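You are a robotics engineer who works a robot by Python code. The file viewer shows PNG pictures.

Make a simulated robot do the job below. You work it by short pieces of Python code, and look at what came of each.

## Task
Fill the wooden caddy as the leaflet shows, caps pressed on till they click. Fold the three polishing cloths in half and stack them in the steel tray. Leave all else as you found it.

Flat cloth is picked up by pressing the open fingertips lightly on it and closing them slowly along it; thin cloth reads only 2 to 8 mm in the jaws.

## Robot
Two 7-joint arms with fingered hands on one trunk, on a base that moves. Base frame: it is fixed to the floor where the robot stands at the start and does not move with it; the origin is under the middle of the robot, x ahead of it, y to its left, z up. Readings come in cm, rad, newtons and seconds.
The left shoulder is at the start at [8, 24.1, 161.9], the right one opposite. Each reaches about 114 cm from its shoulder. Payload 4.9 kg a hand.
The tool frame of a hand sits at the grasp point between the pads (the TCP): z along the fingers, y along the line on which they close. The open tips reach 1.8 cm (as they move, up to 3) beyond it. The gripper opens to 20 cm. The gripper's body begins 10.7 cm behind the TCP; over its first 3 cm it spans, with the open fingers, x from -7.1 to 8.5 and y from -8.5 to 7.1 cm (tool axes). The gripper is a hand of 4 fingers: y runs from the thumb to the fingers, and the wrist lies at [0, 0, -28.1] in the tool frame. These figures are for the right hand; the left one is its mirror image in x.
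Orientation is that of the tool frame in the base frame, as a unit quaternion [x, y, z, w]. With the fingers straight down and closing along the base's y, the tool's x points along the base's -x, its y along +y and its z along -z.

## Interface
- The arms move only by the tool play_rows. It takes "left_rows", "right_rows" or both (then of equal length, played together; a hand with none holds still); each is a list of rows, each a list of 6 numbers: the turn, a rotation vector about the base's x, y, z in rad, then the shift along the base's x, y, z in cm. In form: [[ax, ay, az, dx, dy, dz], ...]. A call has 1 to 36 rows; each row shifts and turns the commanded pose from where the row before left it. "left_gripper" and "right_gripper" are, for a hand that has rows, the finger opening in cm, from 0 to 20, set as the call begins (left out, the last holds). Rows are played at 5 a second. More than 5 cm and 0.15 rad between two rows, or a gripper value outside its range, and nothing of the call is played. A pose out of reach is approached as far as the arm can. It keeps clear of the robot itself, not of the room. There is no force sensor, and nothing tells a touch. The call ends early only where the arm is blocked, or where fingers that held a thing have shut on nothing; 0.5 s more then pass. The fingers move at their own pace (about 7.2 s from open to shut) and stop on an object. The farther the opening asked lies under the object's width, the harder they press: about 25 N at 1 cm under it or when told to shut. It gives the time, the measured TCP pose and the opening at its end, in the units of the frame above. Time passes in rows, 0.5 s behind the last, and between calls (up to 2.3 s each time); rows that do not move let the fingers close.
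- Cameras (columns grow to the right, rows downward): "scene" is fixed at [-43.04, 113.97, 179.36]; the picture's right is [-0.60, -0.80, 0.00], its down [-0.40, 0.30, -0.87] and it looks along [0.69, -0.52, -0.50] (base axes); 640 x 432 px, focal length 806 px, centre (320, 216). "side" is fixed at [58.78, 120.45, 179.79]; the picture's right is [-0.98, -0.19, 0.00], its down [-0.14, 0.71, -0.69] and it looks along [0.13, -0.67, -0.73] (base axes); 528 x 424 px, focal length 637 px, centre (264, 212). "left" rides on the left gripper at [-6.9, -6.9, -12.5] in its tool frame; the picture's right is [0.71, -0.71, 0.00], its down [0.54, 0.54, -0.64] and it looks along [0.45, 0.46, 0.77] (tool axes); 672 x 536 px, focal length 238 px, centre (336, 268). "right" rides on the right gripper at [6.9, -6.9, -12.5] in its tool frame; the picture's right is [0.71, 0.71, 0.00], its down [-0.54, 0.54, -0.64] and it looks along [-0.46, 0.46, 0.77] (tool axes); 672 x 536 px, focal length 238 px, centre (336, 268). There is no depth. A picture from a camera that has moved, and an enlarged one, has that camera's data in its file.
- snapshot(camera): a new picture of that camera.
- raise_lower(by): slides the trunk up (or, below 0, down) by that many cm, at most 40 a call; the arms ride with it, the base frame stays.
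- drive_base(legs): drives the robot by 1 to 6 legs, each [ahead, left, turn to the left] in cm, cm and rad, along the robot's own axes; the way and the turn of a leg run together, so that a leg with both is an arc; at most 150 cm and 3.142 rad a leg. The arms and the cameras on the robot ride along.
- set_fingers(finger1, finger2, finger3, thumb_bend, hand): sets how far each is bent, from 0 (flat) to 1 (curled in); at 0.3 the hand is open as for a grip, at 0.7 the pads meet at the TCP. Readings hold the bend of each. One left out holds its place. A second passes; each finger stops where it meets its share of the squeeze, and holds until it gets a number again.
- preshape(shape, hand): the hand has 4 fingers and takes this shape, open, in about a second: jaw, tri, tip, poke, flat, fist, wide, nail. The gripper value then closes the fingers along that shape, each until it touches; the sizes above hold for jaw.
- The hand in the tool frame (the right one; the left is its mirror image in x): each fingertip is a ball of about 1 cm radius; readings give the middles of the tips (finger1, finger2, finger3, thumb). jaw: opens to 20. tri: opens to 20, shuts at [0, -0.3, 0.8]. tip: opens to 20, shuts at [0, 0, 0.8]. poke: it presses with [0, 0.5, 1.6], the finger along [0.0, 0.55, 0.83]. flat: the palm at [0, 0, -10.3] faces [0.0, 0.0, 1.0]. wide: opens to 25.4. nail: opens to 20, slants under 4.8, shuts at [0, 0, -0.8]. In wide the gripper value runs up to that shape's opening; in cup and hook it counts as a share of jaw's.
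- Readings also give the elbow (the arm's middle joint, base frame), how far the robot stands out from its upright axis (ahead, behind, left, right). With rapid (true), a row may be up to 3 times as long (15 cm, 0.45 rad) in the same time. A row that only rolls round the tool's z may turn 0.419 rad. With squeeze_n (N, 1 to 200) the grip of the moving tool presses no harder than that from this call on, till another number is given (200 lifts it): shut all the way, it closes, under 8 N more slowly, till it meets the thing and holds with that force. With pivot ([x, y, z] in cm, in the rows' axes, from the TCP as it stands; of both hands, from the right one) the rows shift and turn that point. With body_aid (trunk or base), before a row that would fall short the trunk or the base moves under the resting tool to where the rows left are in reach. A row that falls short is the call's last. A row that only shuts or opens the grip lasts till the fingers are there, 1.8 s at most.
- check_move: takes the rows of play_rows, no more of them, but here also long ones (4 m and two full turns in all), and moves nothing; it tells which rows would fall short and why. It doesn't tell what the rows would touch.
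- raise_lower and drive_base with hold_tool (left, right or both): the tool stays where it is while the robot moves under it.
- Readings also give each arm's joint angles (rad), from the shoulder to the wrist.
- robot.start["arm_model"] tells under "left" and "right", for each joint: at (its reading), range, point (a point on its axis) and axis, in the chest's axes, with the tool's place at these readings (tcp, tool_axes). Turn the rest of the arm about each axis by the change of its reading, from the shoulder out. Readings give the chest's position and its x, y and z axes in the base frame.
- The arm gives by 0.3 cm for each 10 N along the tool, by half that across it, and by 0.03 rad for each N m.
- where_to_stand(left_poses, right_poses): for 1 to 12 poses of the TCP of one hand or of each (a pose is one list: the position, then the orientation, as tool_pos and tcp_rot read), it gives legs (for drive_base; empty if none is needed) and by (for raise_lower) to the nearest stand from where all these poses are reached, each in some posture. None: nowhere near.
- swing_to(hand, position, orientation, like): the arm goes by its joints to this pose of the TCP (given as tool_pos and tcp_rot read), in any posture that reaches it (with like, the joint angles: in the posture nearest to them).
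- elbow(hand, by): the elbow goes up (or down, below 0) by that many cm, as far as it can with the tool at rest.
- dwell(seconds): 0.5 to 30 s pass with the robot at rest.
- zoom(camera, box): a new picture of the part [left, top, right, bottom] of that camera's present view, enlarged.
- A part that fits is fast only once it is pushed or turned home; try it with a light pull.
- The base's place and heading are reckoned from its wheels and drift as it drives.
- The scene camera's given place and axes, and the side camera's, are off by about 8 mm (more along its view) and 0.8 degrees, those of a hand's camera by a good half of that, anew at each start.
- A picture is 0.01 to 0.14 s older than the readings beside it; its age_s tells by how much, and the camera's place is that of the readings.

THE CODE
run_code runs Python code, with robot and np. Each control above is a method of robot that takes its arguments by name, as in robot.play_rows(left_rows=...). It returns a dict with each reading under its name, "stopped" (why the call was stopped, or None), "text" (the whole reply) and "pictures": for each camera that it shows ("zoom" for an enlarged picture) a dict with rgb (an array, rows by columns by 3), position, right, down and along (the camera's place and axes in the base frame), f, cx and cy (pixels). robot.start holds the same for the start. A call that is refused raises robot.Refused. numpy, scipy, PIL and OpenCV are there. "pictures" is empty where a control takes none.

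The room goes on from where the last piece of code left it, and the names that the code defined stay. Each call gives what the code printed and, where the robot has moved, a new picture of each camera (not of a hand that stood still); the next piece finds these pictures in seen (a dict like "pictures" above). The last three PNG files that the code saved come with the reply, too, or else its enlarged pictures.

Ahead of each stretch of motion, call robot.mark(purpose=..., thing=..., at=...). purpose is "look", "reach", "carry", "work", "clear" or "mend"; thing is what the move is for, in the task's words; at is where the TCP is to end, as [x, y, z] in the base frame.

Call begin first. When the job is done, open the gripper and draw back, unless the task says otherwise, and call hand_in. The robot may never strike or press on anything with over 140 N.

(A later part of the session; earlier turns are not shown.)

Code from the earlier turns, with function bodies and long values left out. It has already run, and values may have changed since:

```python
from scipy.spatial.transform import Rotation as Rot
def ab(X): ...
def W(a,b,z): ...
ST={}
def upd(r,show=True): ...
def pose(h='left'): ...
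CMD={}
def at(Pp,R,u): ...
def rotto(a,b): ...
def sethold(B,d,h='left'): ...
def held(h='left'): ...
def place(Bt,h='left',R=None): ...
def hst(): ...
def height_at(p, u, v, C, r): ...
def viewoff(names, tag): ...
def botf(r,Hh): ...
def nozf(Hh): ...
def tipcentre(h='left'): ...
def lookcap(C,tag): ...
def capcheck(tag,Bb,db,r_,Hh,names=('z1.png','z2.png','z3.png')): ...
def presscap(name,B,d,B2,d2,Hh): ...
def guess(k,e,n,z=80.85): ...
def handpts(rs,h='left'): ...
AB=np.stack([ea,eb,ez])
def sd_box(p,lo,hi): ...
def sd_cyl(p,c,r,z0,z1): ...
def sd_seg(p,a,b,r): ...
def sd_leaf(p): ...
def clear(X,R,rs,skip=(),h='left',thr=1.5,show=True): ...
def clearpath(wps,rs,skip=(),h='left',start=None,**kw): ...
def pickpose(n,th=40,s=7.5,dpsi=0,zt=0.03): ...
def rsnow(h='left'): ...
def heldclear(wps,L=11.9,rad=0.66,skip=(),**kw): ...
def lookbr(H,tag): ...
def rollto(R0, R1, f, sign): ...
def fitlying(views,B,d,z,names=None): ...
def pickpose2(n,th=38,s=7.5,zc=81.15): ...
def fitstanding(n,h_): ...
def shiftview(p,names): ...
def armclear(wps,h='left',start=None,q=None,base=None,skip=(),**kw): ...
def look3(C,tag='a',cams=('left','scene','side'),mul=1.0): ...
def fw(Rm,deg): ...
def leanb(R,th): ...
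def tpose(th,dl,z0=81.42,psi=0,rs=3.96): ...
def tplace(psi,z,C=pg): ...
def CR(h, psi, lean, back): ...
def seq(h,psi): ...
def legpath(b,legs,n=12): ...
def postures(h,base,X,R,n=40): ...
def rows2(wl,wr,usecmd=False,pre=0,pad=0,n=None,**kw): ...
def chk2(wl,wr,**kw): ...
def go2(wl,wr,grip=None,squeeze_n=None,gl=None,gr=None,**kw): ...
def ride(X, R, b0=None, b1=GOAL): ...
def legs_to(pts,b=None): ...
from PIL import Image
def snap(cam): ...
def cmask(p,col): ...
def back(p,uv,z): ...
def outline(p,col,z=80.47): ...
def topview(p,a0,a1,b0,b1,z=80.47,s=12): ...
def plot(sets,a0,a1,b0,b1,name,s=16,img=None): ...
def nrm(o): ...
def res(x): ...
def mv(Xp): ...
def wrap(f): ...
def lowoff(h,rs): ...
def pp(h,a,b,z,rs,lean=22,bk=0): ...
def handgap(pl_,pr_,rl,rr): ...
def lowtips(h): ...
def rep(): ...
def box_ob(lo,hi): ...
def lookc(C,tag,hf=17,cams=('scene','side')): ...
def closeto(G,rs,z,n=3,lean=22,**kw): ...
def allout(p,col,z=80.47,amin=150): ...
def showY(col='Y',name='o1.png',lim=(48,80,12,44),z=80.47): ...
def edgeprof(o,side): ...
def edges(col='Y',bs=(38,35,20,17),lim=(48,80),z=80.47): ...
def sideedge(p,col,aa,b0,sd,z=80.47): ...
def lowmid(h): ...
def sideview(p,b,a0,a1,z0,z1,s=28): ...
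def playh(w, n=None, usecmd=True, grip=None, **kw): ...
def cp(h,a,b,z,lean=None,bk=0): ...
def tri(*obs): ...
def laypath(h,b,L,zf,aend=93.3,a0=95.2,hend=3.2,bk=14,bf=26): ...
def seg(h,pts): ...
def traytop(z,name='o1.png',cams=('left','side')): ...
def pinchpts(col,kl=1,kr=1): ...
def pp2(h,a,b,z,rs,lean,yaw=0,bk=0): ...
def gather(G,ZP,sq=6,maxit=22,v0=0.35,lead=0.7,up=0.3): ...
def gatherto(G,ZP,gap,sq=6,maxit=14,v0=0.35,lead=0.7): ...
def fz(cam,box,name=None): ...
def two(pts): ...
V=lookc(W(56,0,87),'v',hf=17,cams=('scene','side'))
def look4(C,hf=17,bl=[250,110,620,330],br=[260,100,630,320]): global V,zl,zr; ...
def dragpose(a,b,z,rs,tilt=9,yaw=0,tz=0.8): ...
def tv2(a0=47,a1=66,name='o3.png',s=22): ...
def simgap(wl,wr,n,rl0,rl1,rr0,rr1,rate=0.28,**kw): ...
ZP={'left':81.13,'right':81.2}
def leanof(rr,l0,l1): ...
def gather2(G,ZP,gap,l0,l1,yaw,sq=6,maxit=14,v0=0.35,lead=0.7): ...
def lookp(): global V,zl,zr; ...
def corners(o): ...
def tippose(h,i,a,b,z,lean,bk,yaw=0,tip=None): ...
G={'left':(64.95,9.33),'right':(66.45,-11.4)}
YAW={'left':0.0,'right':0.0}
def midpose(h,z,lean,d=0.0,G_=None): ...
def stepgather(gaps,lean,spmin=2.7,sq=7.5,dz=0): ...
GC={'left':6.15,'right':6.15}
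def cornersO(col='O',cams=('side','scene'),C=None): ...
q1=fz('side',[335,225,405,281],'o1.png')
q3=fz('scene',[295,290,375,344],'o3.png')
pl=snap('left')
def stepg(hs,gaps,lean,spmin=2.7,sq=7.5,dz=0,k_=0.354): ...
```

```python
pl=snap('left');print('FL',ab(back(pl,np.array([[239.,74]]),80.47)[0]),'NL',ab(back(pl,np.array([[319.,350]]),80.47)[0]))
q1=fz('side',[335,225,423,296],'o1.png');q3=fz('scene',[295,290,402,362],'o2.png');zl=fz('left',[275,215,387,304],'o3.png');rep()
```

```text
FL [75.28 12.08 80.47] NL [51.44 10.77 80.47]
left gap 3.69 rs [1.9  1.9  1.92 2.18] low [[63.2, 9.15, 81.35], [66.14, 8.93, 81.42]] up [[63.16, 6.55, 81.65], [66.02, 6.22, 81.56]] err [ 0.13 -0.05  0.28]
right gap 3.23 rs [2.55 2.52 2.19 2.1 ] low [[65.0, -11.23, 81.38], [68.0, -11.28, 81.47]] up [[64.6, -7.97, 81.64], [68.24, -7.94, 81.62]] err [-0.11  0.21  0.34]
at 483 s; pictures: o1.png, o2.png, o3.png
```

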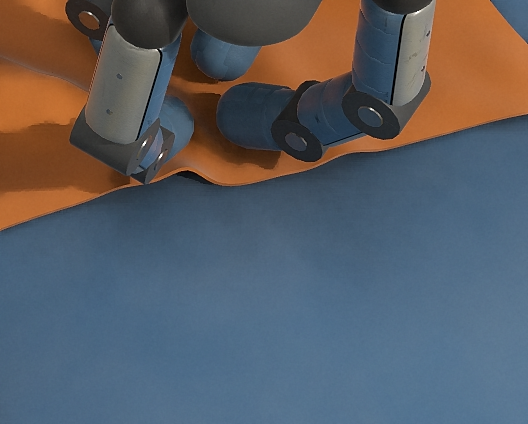

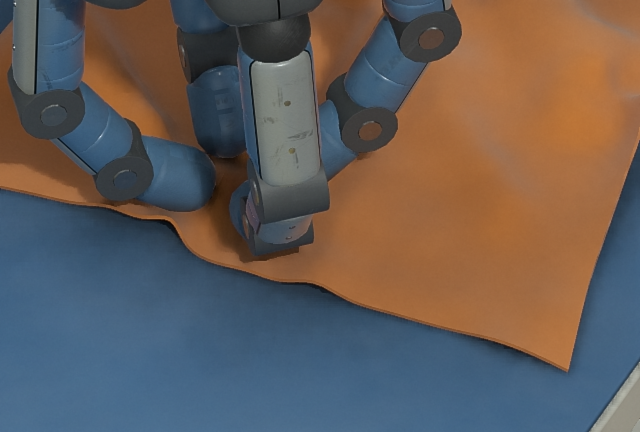

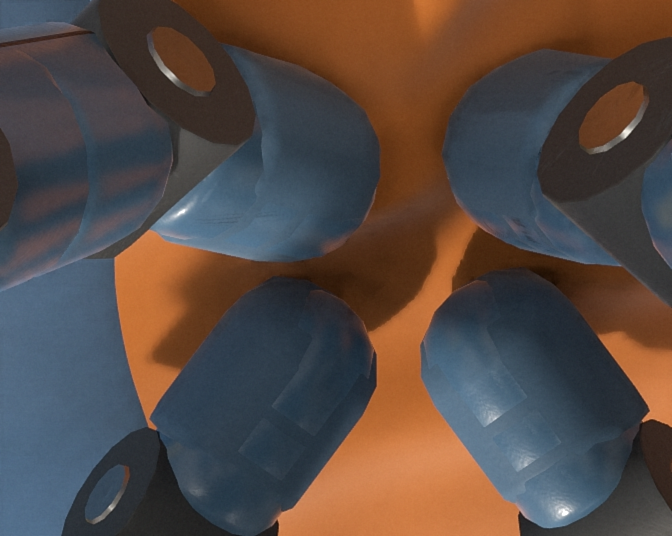

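```python
def shut(hs,lean,maxit=10,sq=7.5,up=0.28,others=None):
    done={h:0 for h in hs};prev={h:None for h in hs}
    for it in range(maxit):
        w={}
        for h in hs:
            m=lowmid(h);rr=np.hypot(*m[:2]);lo=lowtips(h)[0];sp=np.linalg.norm(lo[0]-lo[1])
            v=0.25 if prev[h] is None else float(np.clip(prev[h]-rr,0,0.6));prev[h]=rr
            w[h]=[midpose(h,ZP[h]+(up if sp<2.3 else 0),lean,min(0.7*v,max(rr-1.0,0)))]
            if sp<2.3 and v<0.05: done[h]+=1
        if min(done.values())>=1: break
        playh(w,n=1,grip=0,squeeze_n=sq)
        print(ST['time'],*[(ST[h+'_finger_gap'],lowtips(h)[0].round(2).tolist(),lowtips(h)[1].round(2).tolist(),'e %.2f'%((pose(h)[0]-CMD[h][0])[2])) for h in hs])
robot.mark(purpose='work',thing='orange polishing cloth: pinch the ridge at its right end',at=list(map(float,CMD['right'][0])))
r=playh({'left':[midpose('left',82.2,7)]},n=1)
r=playh({'left':[pp2('left',64.4,9.3,84.0,4.07,9)]},n=4,grip=6.15);YAW['left']=0
shut(['right'],6.5)
lookp()
```

```text
486.0 (2.93, [[65.1, -11.19, 81.58], [67.36, -11.16, 81.61]], [[65.25, -9.03, 81.82], [67.4, -9.08, 81.92]], 'e 0.09')
486.7 (2.62, [[65.42, -11.42, 81.43], [67.54, -11.21, 81.59]], [[65.64, -9.44, 81.72], [67.59, -9.38, 81.85]], 'e 0.09')
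487.4 (2.24, [[65.4, -11.48, 81.4], [67.52, -11.15, 81.54]], [[65.67, -9.54, 81.83], [67.44, -9.47, 81.74]], 'e 0.09')
488.2 (2.05, [[65.52, -11.4, 81.46], [67.55, -11.19, 81.59]], [[65.79, -9.65, 81.77], [67.37, -9.57, 81.79]], 'e 0.04')
489.0 (1.71, [[65.49, -11.39, 81.48], [67.4, -11.39, 81.59]], [[65.56, -9.51, 81.76], [67.38, -9.55, 81.82]], 'e 0.11')
at 490 s; pictures: scene, right, left, side, o1.png, o2.png, o3.png
```

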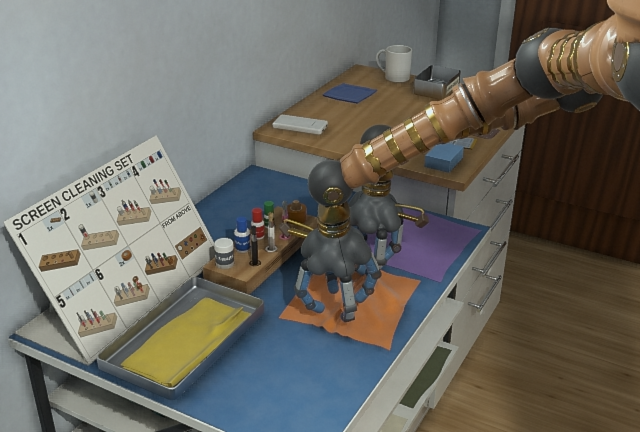

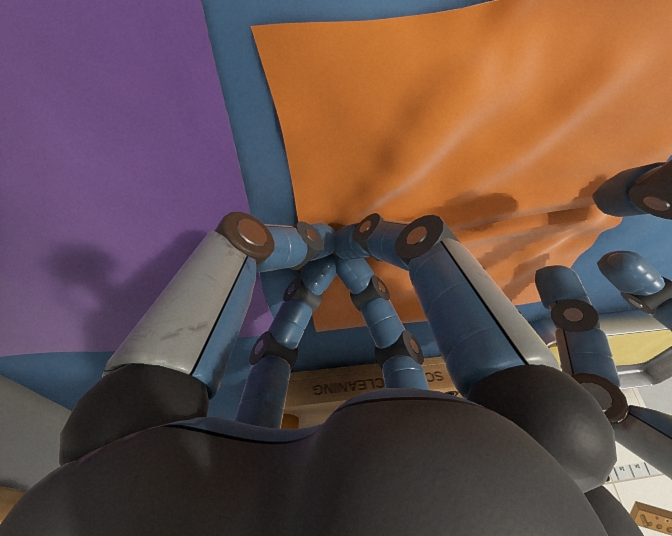

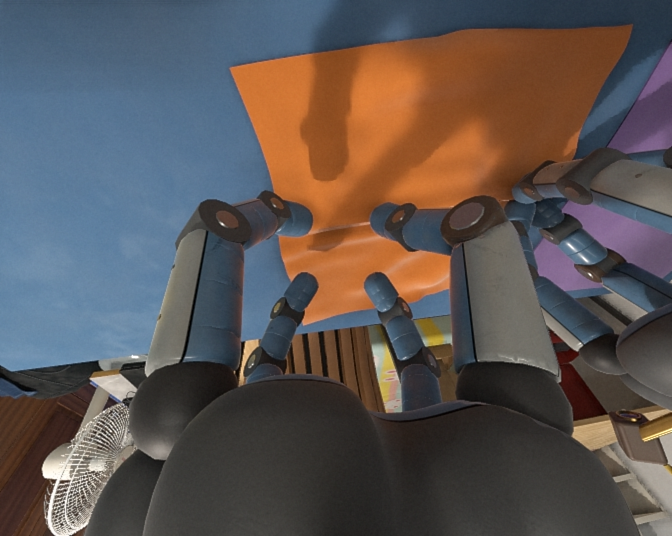

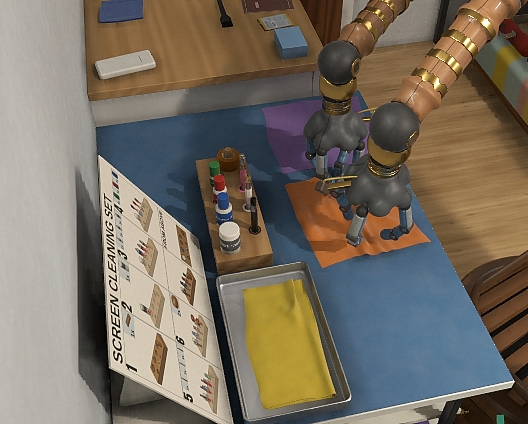

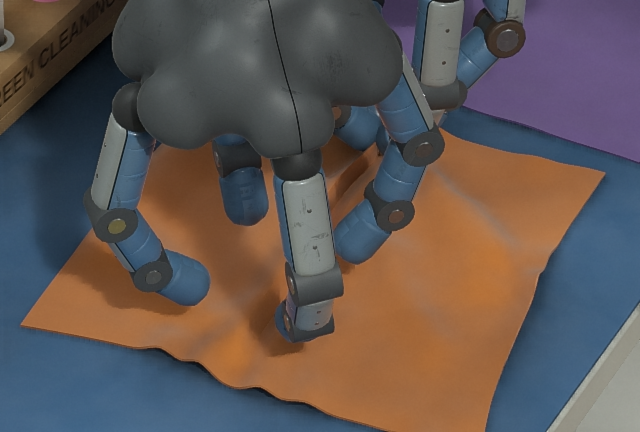

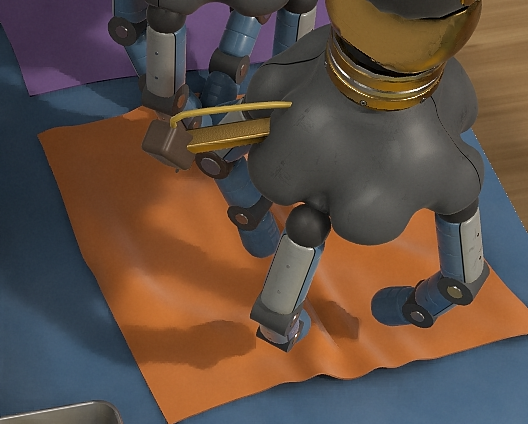

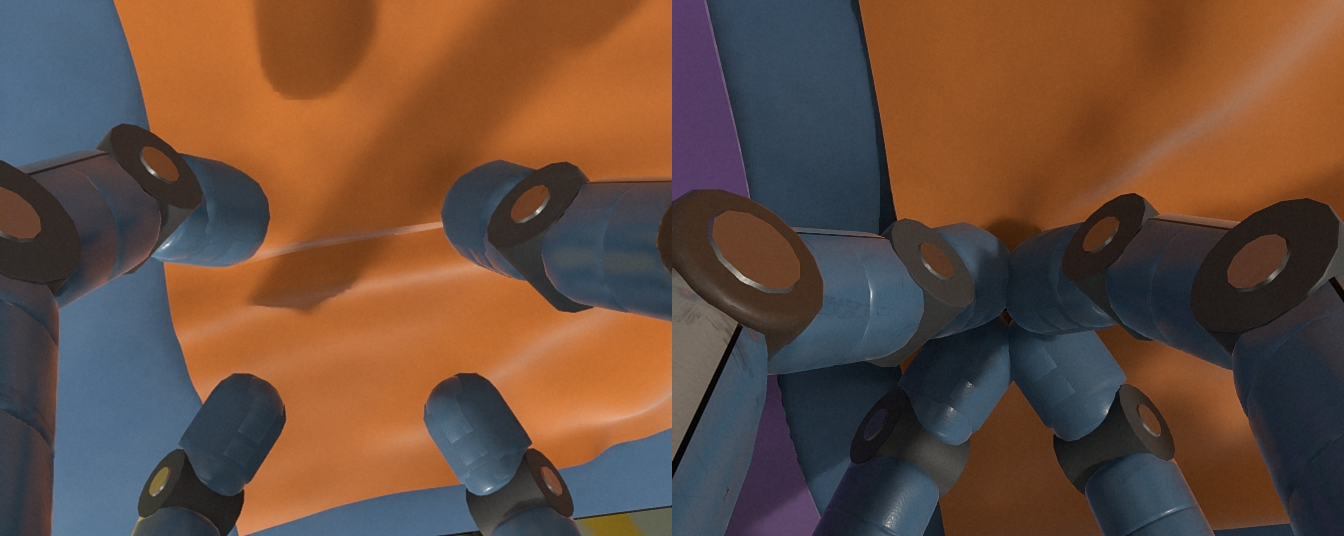

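```python
r=playh({'right':[CMD['right']]},n=3,grip=0,squeeze_n=7.5);rep()
robot.mark(purpose='carry',thing='orange polishing cloth: test lift of its right end',at=list(map(float,midpose('right',84.5,6.5)[0])))
r=playh({'right':[midpose('right',84.5,6.5)]},n=6);print(r['stopped']);rep()
lookp()
```

```text
left gap 6.19 rs [4.01 4.02 4.04 4.03] low [[61.65, 9.29, 84.08], [67.32, 9.25, 84.12]] up [[61.62, 3.63, 84.93], [67.29, 3.61, 84.9]] err [ 0.07 -0.    0.04]
right gap 1.6 rs [1.03 1.03 1.33 1.3 ] low [[65.48, -11.38, 81.47], [67.37, -11.41, 81.58]] up [[65.67, -9.79, 81.78], [67.13, -9.76, 81.77]] err [-0.02  0.05  0.1 ]
None
left gap 6.19 rs [4.01 4.02 4.04 4.03] low [[61.66, 9.29, 84.08], [67.33, 9.25, 84.12]] up [[61.63, 3.63, 84.93], [67.3, 3.6, 84.9]] err [ 0.08 -0.01  0.04]
right gap 1.29 rs [1.2  1.28 1.26 1.38] low [[65.45, -11.34, 84.32], [67.31, -11.3, 84.45]] up [[65.64, -9.51, 84.71], [67.37, -9.52, 84.67]] err [0.   0.09 0.03]
at 493 s; pictures: scene, right, side, o1.png, o2.png, o3.png
```

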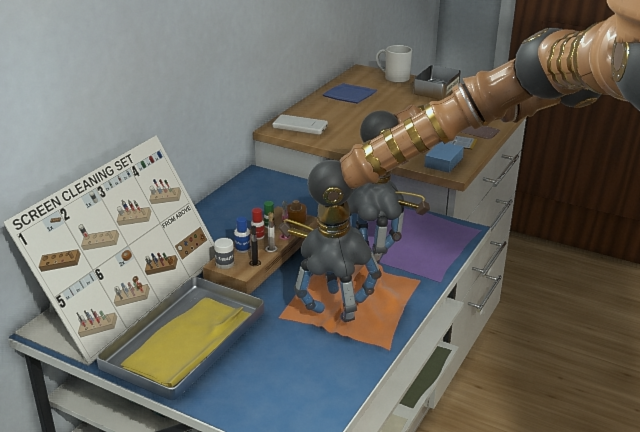

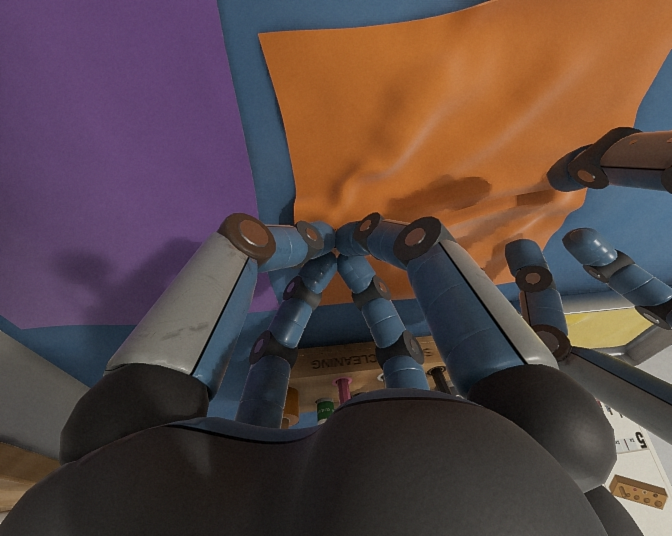

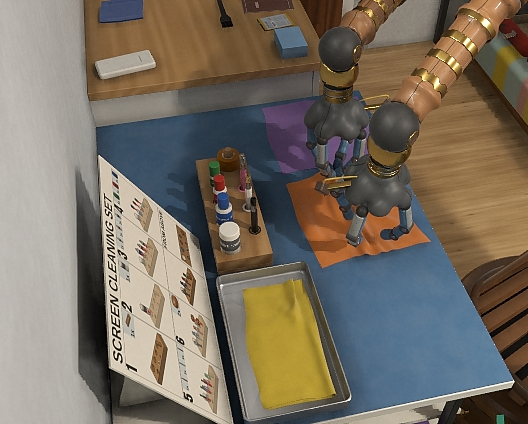

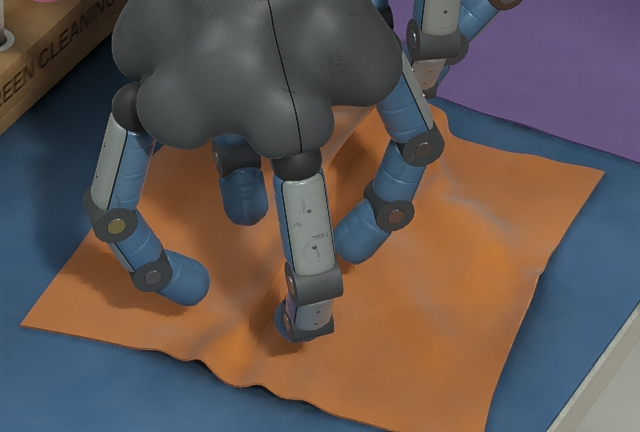

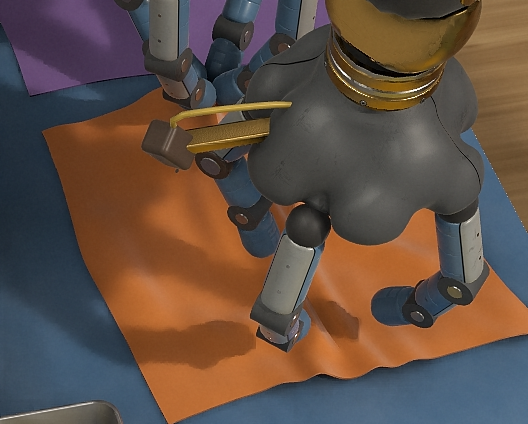

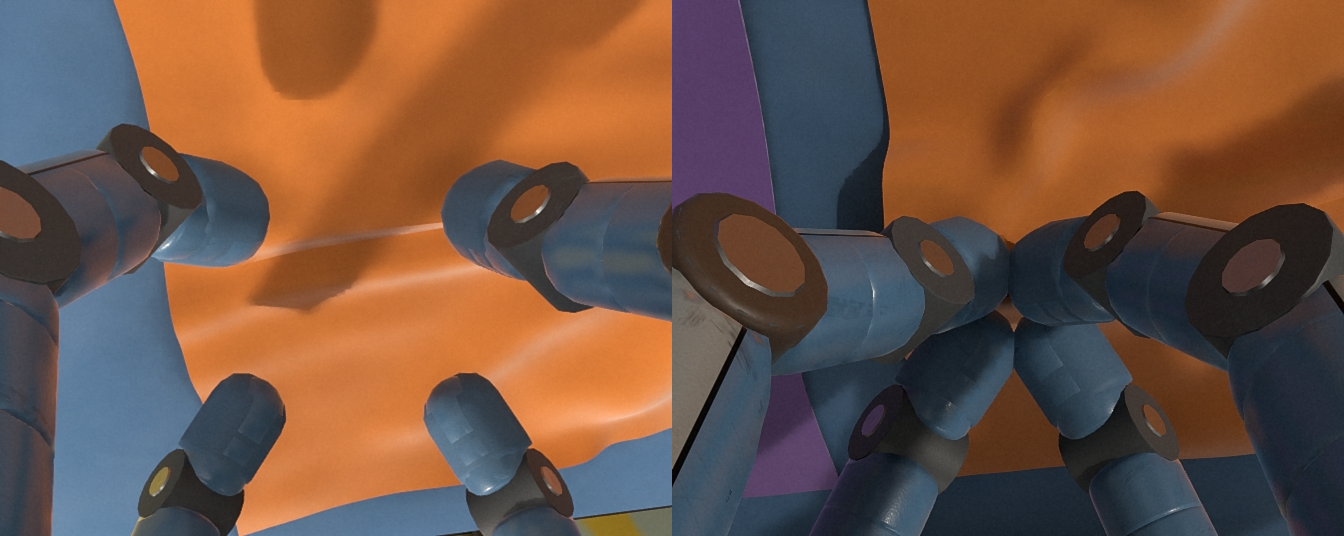

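```python
q1=fz('side',[290,150,378,221],'o1.png');q3=fz('scene',[325,235,432,307],'o2.png');zl=fz('left',[470,110,620,230],'o3.png')
```

```text
at 493 s; pictures: o1.png, o2.png, o3.png
```

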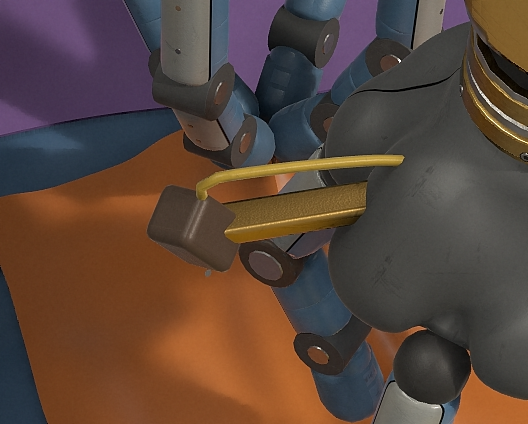

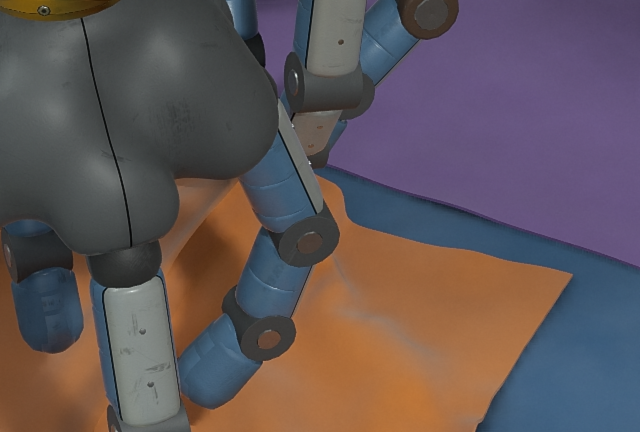

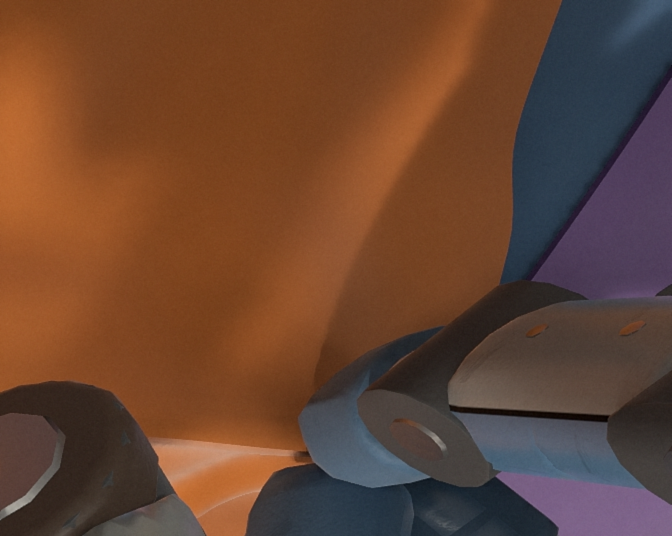

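```python
q1=fz('side',[335,225,423,296],'o1.png');q3=fz('scene',[290,290,397,362],'o2.png');pl=snap('left')
Image.fromarray(plot([],54,74,-4,14,None,s=36,img=topview(pl,54,74,-4,14,z=80.6,s=36))).save('o3.png')
aa=np.arange(52,75.5,0.5)
s1=sideedge(q1,'O',aa,11.2,1);s2=sideedge(q3,'O',aa,11.2,1);s3=sideedge(pl,'O',aa,11.2,1)
for x in zip(aa,s1,s2,s3): print(np.round(x,2),end=' ')
```

```text
[52.     nan 10.38 10.39] [52.5    nan 10.3  10.45] [53.     nan 10.25 10.24] [53.5    nan 10.21 10.08] [54.     nan 10.2   9.98] [54.5  10.3  10.26  9.94] [55.   10.34 10.37  9.55] [55.5  10.41 10.46   nan] [56.   10.48 10.54   nan] [56.5  10.54 10.6    nan] [57.   10.61 10.64   nan] [57.5  10.66 10.7    nan] [58.   10.71 10.74   nan] [58.5  10.77 10.81   nan] [59.   10.79 10.8    nan] [59.5  10.72 10.72 11.02] [60.   10.65 10.6  11.11] [60.5  10.74 10.54 11.15] [61.   10.87 10.73 11.19] [61.5  10.89 10.87 11.25] [62.   10.72 10.75 11.31] [62.5  10.73 10.55 11.31] [63.   10.93 10.56 11.31] [63.5  11.12 11.08 11.28] [64.   11.17 11.2  11.25] [64.5  11.11 11.12   nan] [65.   10.83 10.9    nan] [65.5  10.47 10.59   nan] [66.   10.49 10.3    nan] [66.5  10.65 10.32   nan] [67.   10.72 10.68 11.09] [67.5  10.65 10.64 11.3 ] [68.   10.62 10.55 10.91] [68.5  10.7  10.61 10.95] [69.   10.84 10.83 10.98] [69.5  10.96 11.   11.01] [70.   11.03 11.1  11.06] [70.5  11.11 11.15 11.13] [71.   11.18 11.21 11.22] [71.5  11.29 11.33 11.3 ] [72.     nan   nan 11.39] [72.5  nan  nan 11.5] [73.     nan   nan 11.61] [73.5    nan   nan 11.72] [74.     nan   nan 11.83] [74.5    nan   nan 11.94] [75.     nan   nan 12.05]
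at 493 s; pictures: o1.png, o2.png, o3.png
```

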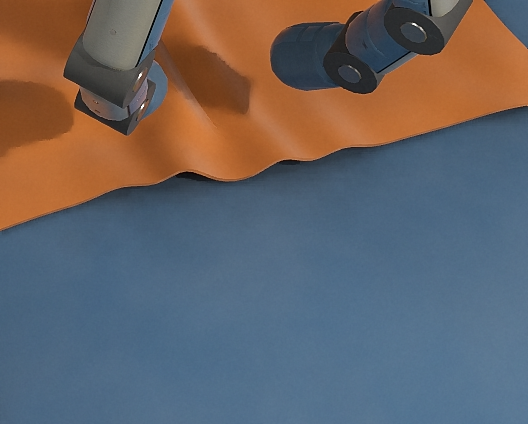

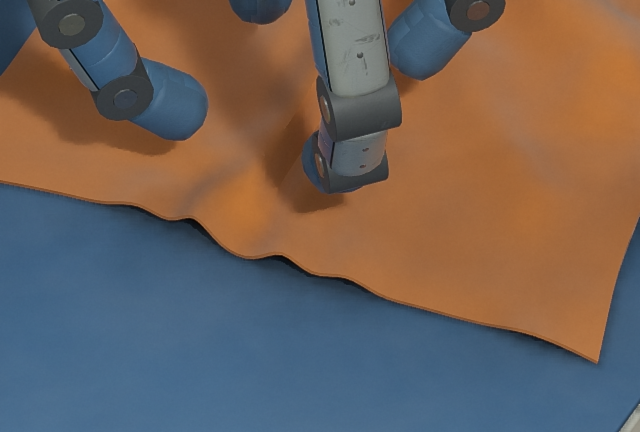

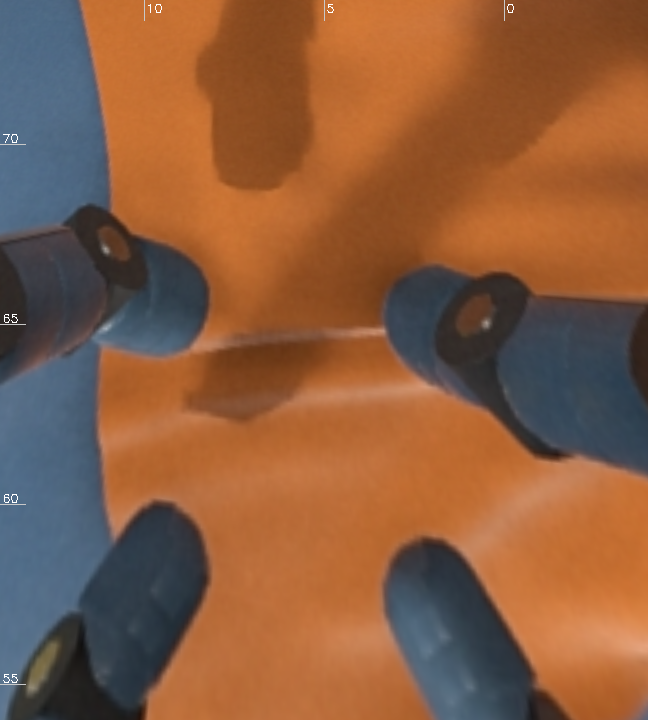

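```python
G2={'right':(66.2,-10.4)}
w={'right':[midpose('right',88.0,9,G_=G2)]};simgap([CMD['left']],w['right'],5,4.07,4.07,1.3,1.3)
robot.mark(purpose='carry',thing='orange polishing cloth: lift its right end to raise the crest',at=list(map(float,w['right'][0][0])))
r=playh(w,n=6);print(r['stopped']);rep()
look4(W(65,0,83),hf=18);pl=snap('left')
Image.fromarray(plot([],54,74,-4,14,None,s=36,img=topview(pl,54,74,-4,14,z=80.6,s=36))).save('o3.png')
```

```text
gaps [5.6, 5.4, 5.3, 5.4, 5.5] {}
None
left gap 6.19 rs [4.01 4.02 4.04 4.03] low [[61.66, 9.29, 84.08], [67.33, 9.25, 84.12]] up [[61.63, 3.63, 84.93], [67.3, 3.6, 84.9]] err [ 0.08 -0.01  0.04]
right gap 0.61 rs [1.29 1.44 1.32 1.22] low [[65.45, -10.31, 87.98], [67.23, -10.3, 87.92]] up [[65.37, -8.49, 88.17], [67.28, -8.39, 88.19]] err [0.02 0.06 0.01]
at 495 s; pictures: scene, right, side, o1.png, o2.png, o3.png
```

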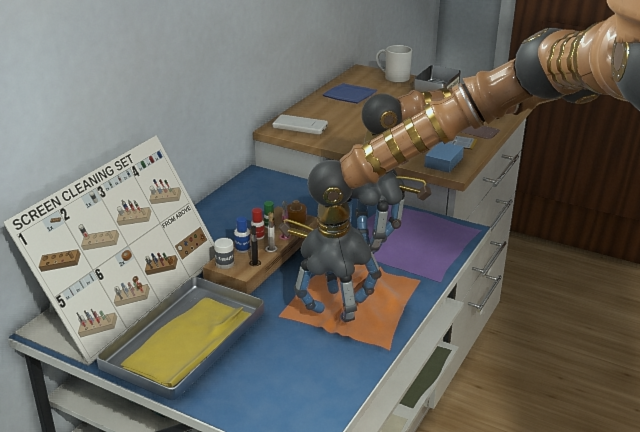

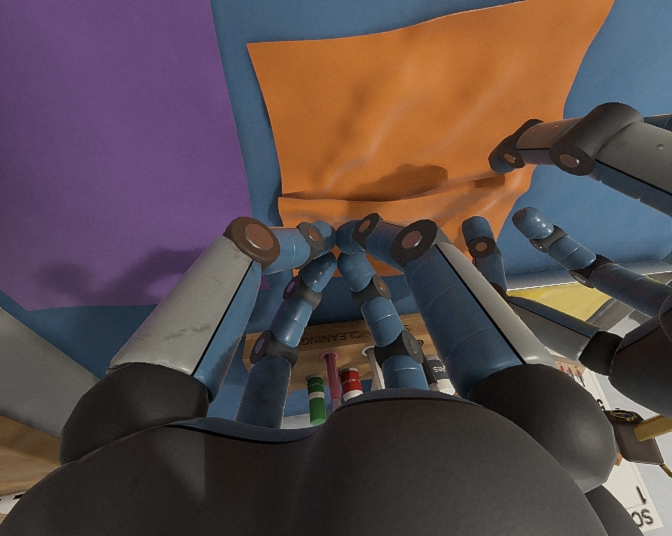

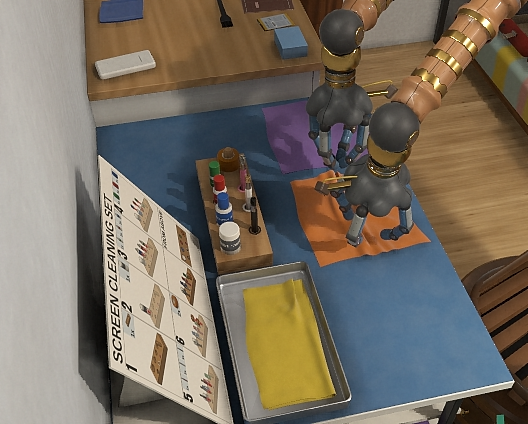

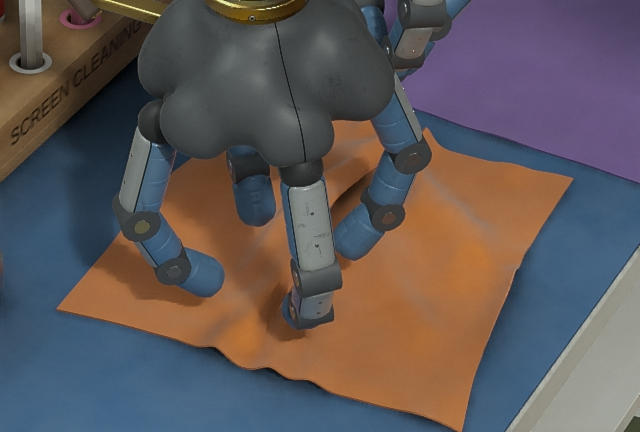

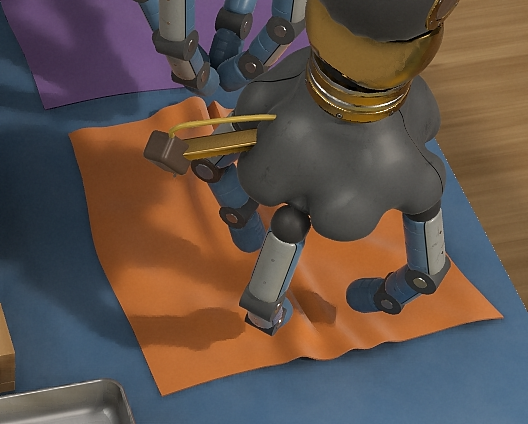

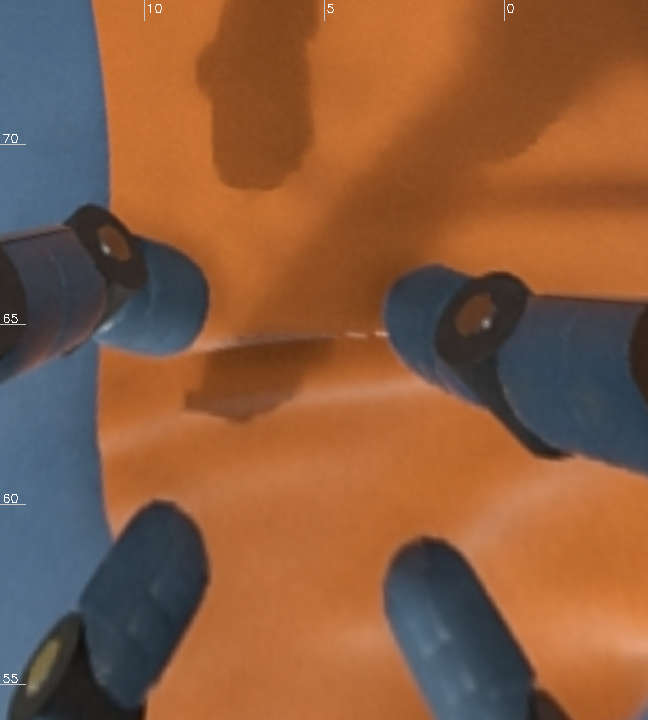

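```python
pl=snap('left');prr=snap('right')
NR=tri((V[0],573,178),(prr,247,44));FR=ab(back(V[1],np.array([[68.,130]]),80.47)[0]);print('FR',FR)
print('crest edge');tri((V[0],427,128),(V[1],196,97))
zr=fz('right',[240,150,400,278],'o1.png');q1=fz('side',[290,155,378,226],'o2.png')
Image.fromarray(np.concatenate([plot([],51,80,-16,14,None,s=22,img=topview(p_,51,80,-16,14,z=80.47,s=22)) for p_ in(pl,prr)],1)).save('o3.png')
```

```text
[ 55.42 -13.87  80.54] res [0.01, 0.01]
FR [ 75.47 -13.58  80.47]
crest edge
[ 65.37 -14.96  80.26] res [0.08, 0.08]
at 495 s; pictures: o1.png, o2.png, o3.png
```

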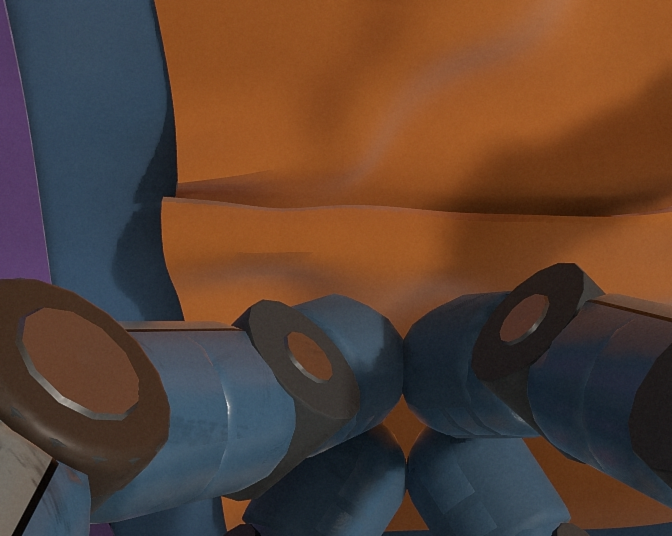

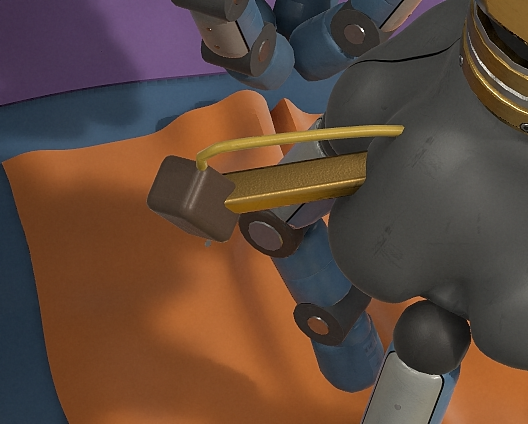

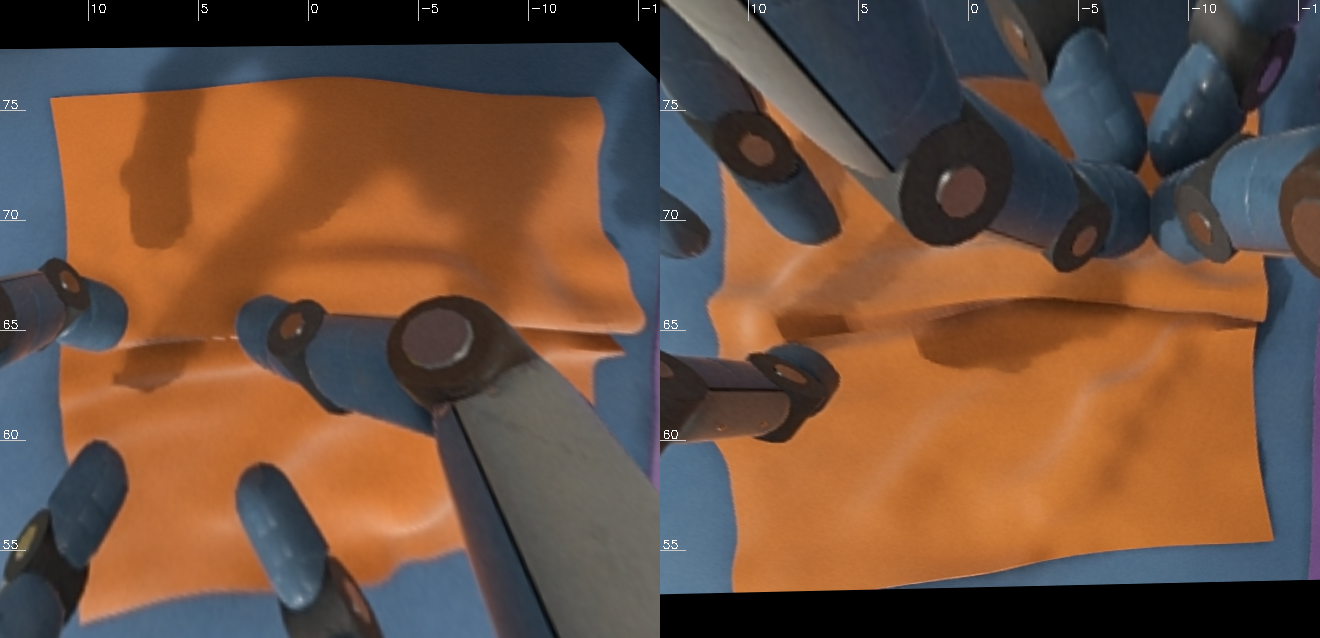

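```python
def stroke(GG,rs0,rs1,l0,l1,zp,yaw,bias=0.2,dzend=-0.15,sq=7.5):
    # closes along the column in one even stroke; the arm keeps the outer tips on their line
    n=int(np.ceil(max(rs0[h]-rs1 for h in GG)/0.278));a={}
    for h in GG:
        X,R=CMD[h];rows=[];sg=1 if h=='left' else -1
        for k in range(n):
            rs=max(rs0[h]-0.278*(k+1.6),rs1);f=(rs0[h]-rs)/(rs0[h]-rs1)
            X2,R2=pp2(h,GG[h][0],GG[h][1]+sg*bias*min(1,2*f),zp[h]+dzend*f,rs,l0+(l1-l0)*f,yaw[h])
            rows.append(list(map(float,np.concatenate([Rot.from_matrix(R2@R.T).as_rotvec(),X2-X]))));X,R=X2,R2
        a[h+'_rows']=rows;a[h+'_gripper']=2*rs1-2;CMD[h]=(X,R);GC[h]=2*rs1-2
    r=upd(robot.play_rows(**a,squeeze_n=sq));print(r['stopped']);rep()
G={'left':(63.75,9.0),'right':(65.55,-11.2)};YAW={'left':0.01,'right':-0.045};ZP={'left':81.05,'right':81.1}
w={'right':[pp2('right',65.8,-11.2,85.5,5.05,13,YAW['right']),pp2('right',*G['right'],83.2,5.05,13,YAW['right'])]}
simgap([CMD['left']],w['right'],14,4.07,4.07,1.3,5.05)
robot.mark(purpose='mend',thing='orange polishing cloth: gather its right end again, wider',at=list(map(float,w['right'][-1][0])))
r=playh(w,n=14,grip=8.1);print(r['stopped']);rep()
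prr=snap('right');zr=fz('right',[215,130,425,298],'o1.png')
aa=np.arange(59,73,1.0);print(aa,sideedge(prr,'O',aa,-13.2,-1).round(2));e=edges('O',bs=(-11.2,-11.5,9,9.3),lim=(50,81))
```

```text
gaps [5.3, 5.1, 4.8, 4.5, 4.2, 3.9, 3.8, 3.5, 3.2, 3.0, 2.8, 2.6, 2.5, 2.4] {}
None
left gap 6.19 rs [4.01 4.02 4.04 4.03] low [[61.66, 9.29, 84.08], [67.33, 9.25, 84.12]] up [[61.63, 3.63, 84.93], [67.3, 3.6, 84.9]] err [ 0.08 -0.01  0.04]
right gap 7.98 rs [5.01 4.97 5.02 4.92] low [[62.03, -10.84, 83.18], [69.05, -11.22, 83.15]] up [[62.29, -3.99, 84.77], [69.38, -4.42, 84.77]] err [-0.06  0.1  -0.  ]
[59. 60. 61. 62. 63. 64. 65. 66. 67. 68. 69. 70. 71. 72.] [-13.27 -13.16 -13.07    nan    nan    nan -12.7  -13.68 -13.8  -13.61 -13.5  -13.29 -13.25    nan]
far  [75.62 75.61 75.73 75.71]  near [55.23 55.25 53.84 53.82]  len [20.39 20.36 21.89 21.89]  mid [65.43 65.43 64.79 64.77]
at 498 s; pictures: scene, right, side, o1.png
```

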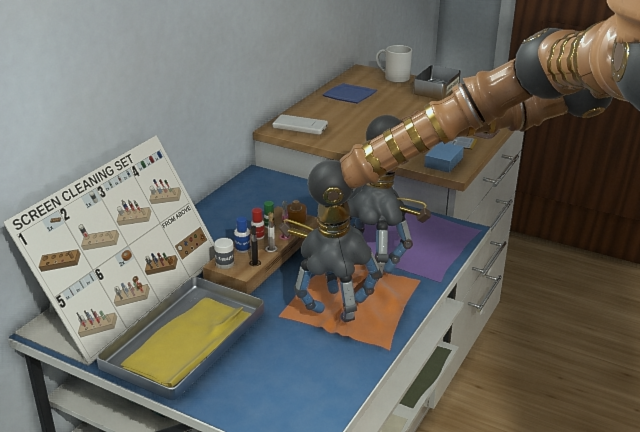

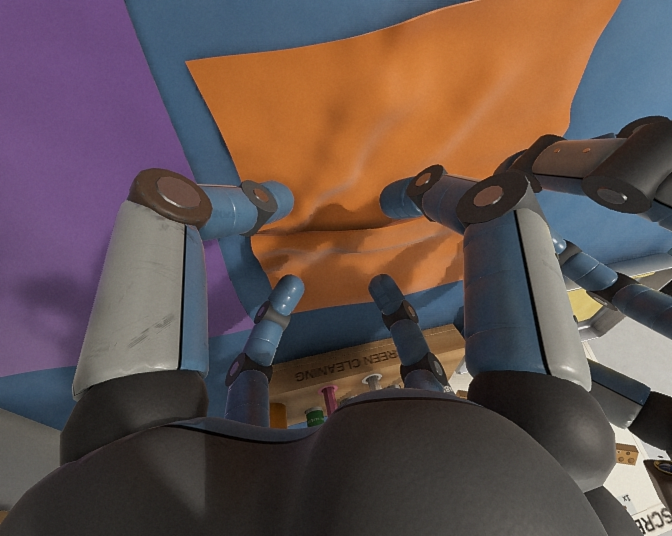

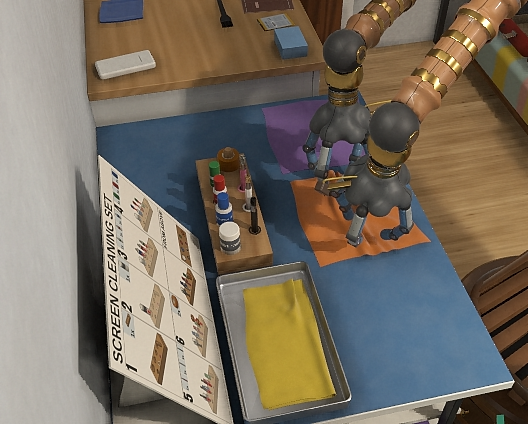

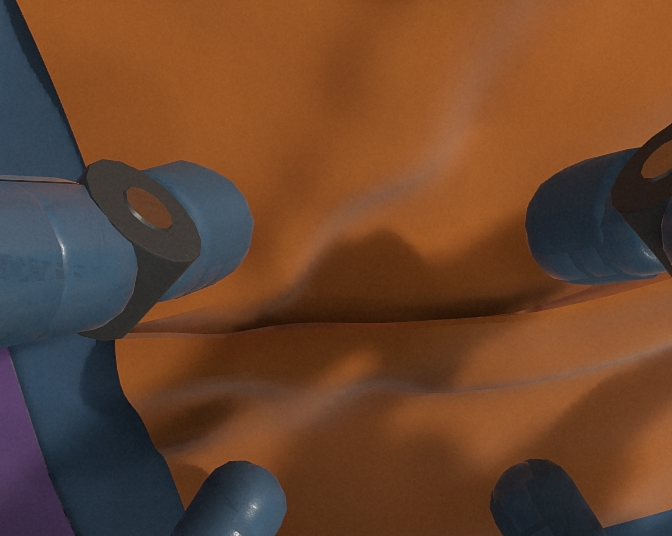

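```python
G['right']=(65.58,-11.35)
r=playh({'right':[pp2('right',*G['right'],ZP['right'],5.05,13,YAW['right'])]},n=4);rep()
robot.mark(purpose='work',thing='orange polishing cloth: gather its right end',at=list(map(float,pp('right',*G['right'],81.3,2.7,12)[0])))
stroke({'right':G['right']},{'right':5.05},2.7,13,12,ZP,YAW,bias=0.1)
lookp()
```

```text
left gap 6.19 rs [4.01 4.02 4.04 4.03] low [[61.64, 9.32, 84.14], [67.31, 9.28, 84.18]] up [[61.61, 3.66, 84.99], [67.28, 3.63, 84.96]] err [0.06 0.02 0.1 ]
right gap 8.02 rs [5.01 4.97 5.01 4.81] low [[62.08, -10.86, 81.49], [69.06, -11.36, 81.44]] up [[62.33, -4.1, 82.97], [69.41, -4.55, 82.92]] err [-0.06  0.13  0.31]
None
left gap 6.19 rs [4.01 4.02 4.04 4.03] low [[61.66, 9.31, 84.16], [67.33, 9.27, 84.2]] up [[61.63, 3.65, 85.01], [67.3, 3.63, 84.98]] err [0.08 0.01 0.12]
right gap 3.19 rs [1.94 1.9  2.16 1.98] low [[64.17, -10.84, 81.53], [67.15, -11.03, 81.46]] up [[64.35, -8.07, 81.92], [67.05, -8.25, 81.89]] err [-0.03  0.12  0.12]
at 501 s; pictures: scene, right, side, o1.png, o2.png, o3.png
```

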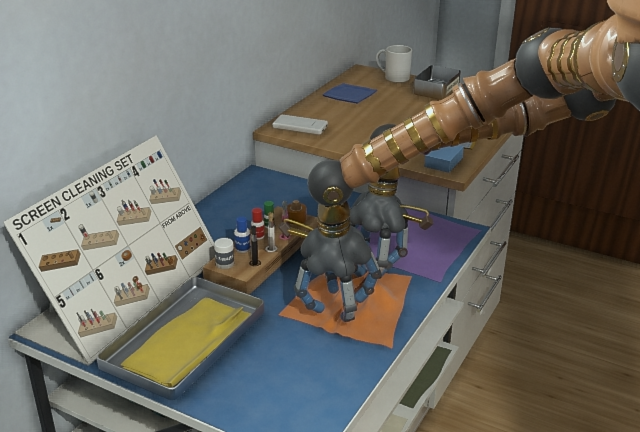

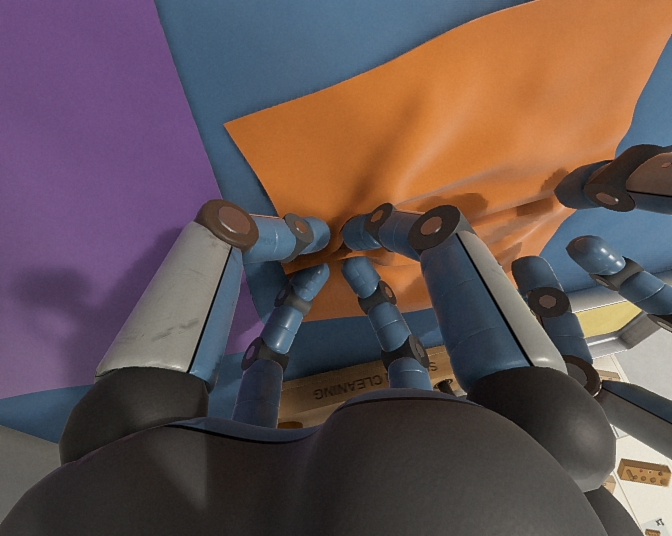

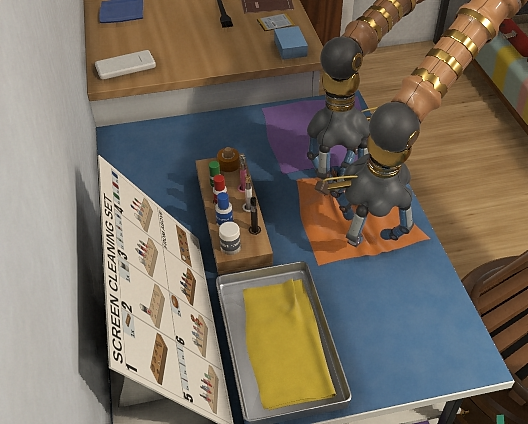

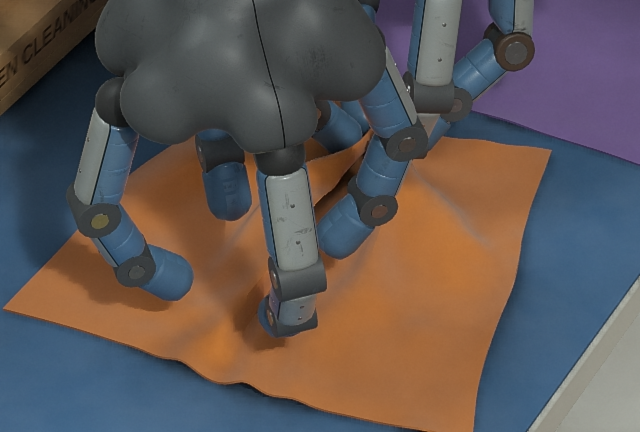

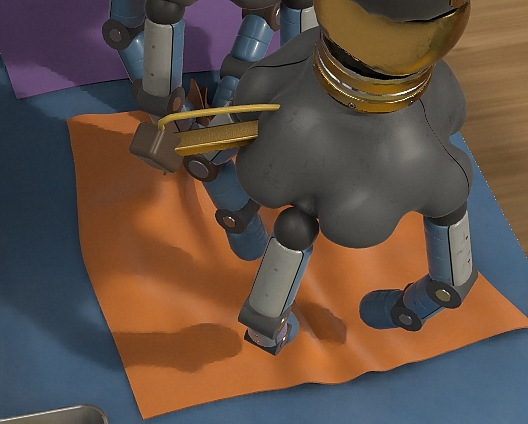

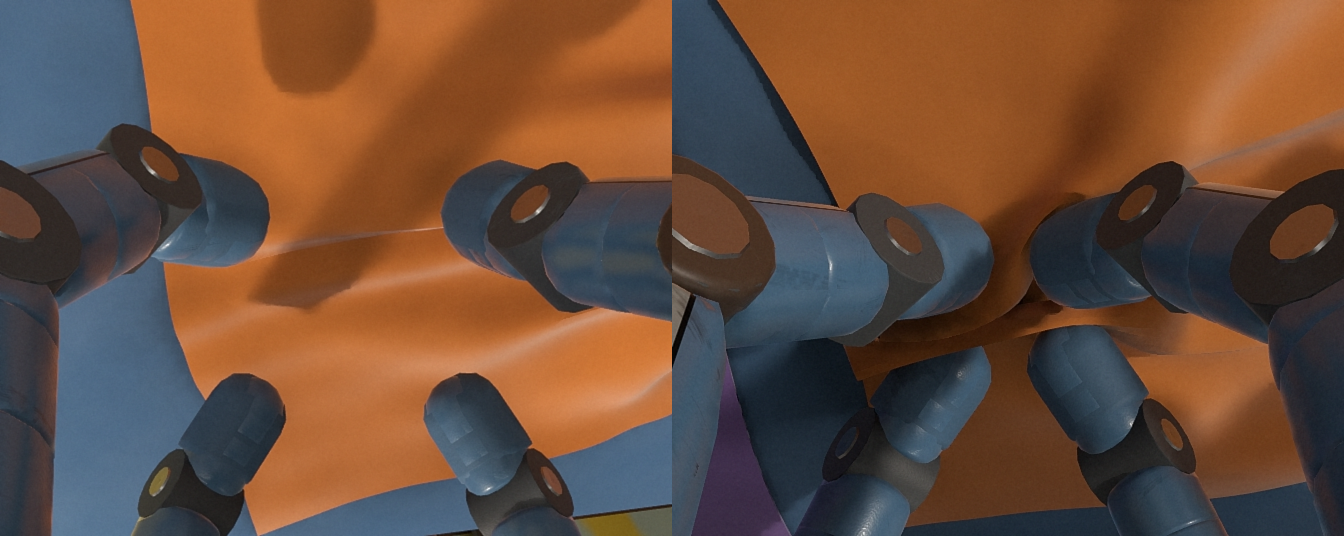

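```python
prr=snap('right');pl=snap('left')
NR=tri((V[0],551,150),(prr,223,124));FR=ab(back(V[1],np.array([[67.,117]]),80.47)[0]);print('FR',FR)
FL=ab(back(V[1],np.array([[143.,418]]),80.47)[0]);NL=ab(back(pl,np.array([[309.,326]]),80.47)[0]);print('FL',FL,'NL',NL)
zr=fz('right',[262,205,382,301],'o1.png');q1=fz('side',[295,155,365,211],'o2.png')
Image.fromarray(np.concatenate([plot([],50,80,-16,14,None,s=22,img=topview(p_,50,80,-16,14,z=80.47,s=22)) for p_ in(pl,prr)],1)).save('o3.png')
```

```text
[ 57.72 -14.45  80.47] res [0.02, 0.02]
FR [ 73.87 -13.73  80.47]
FL [75.76 11.16 80.47] NL [51.31  9.73 80.47]
at 501 s; pictures: o1.png, o2.png, o3.png
```

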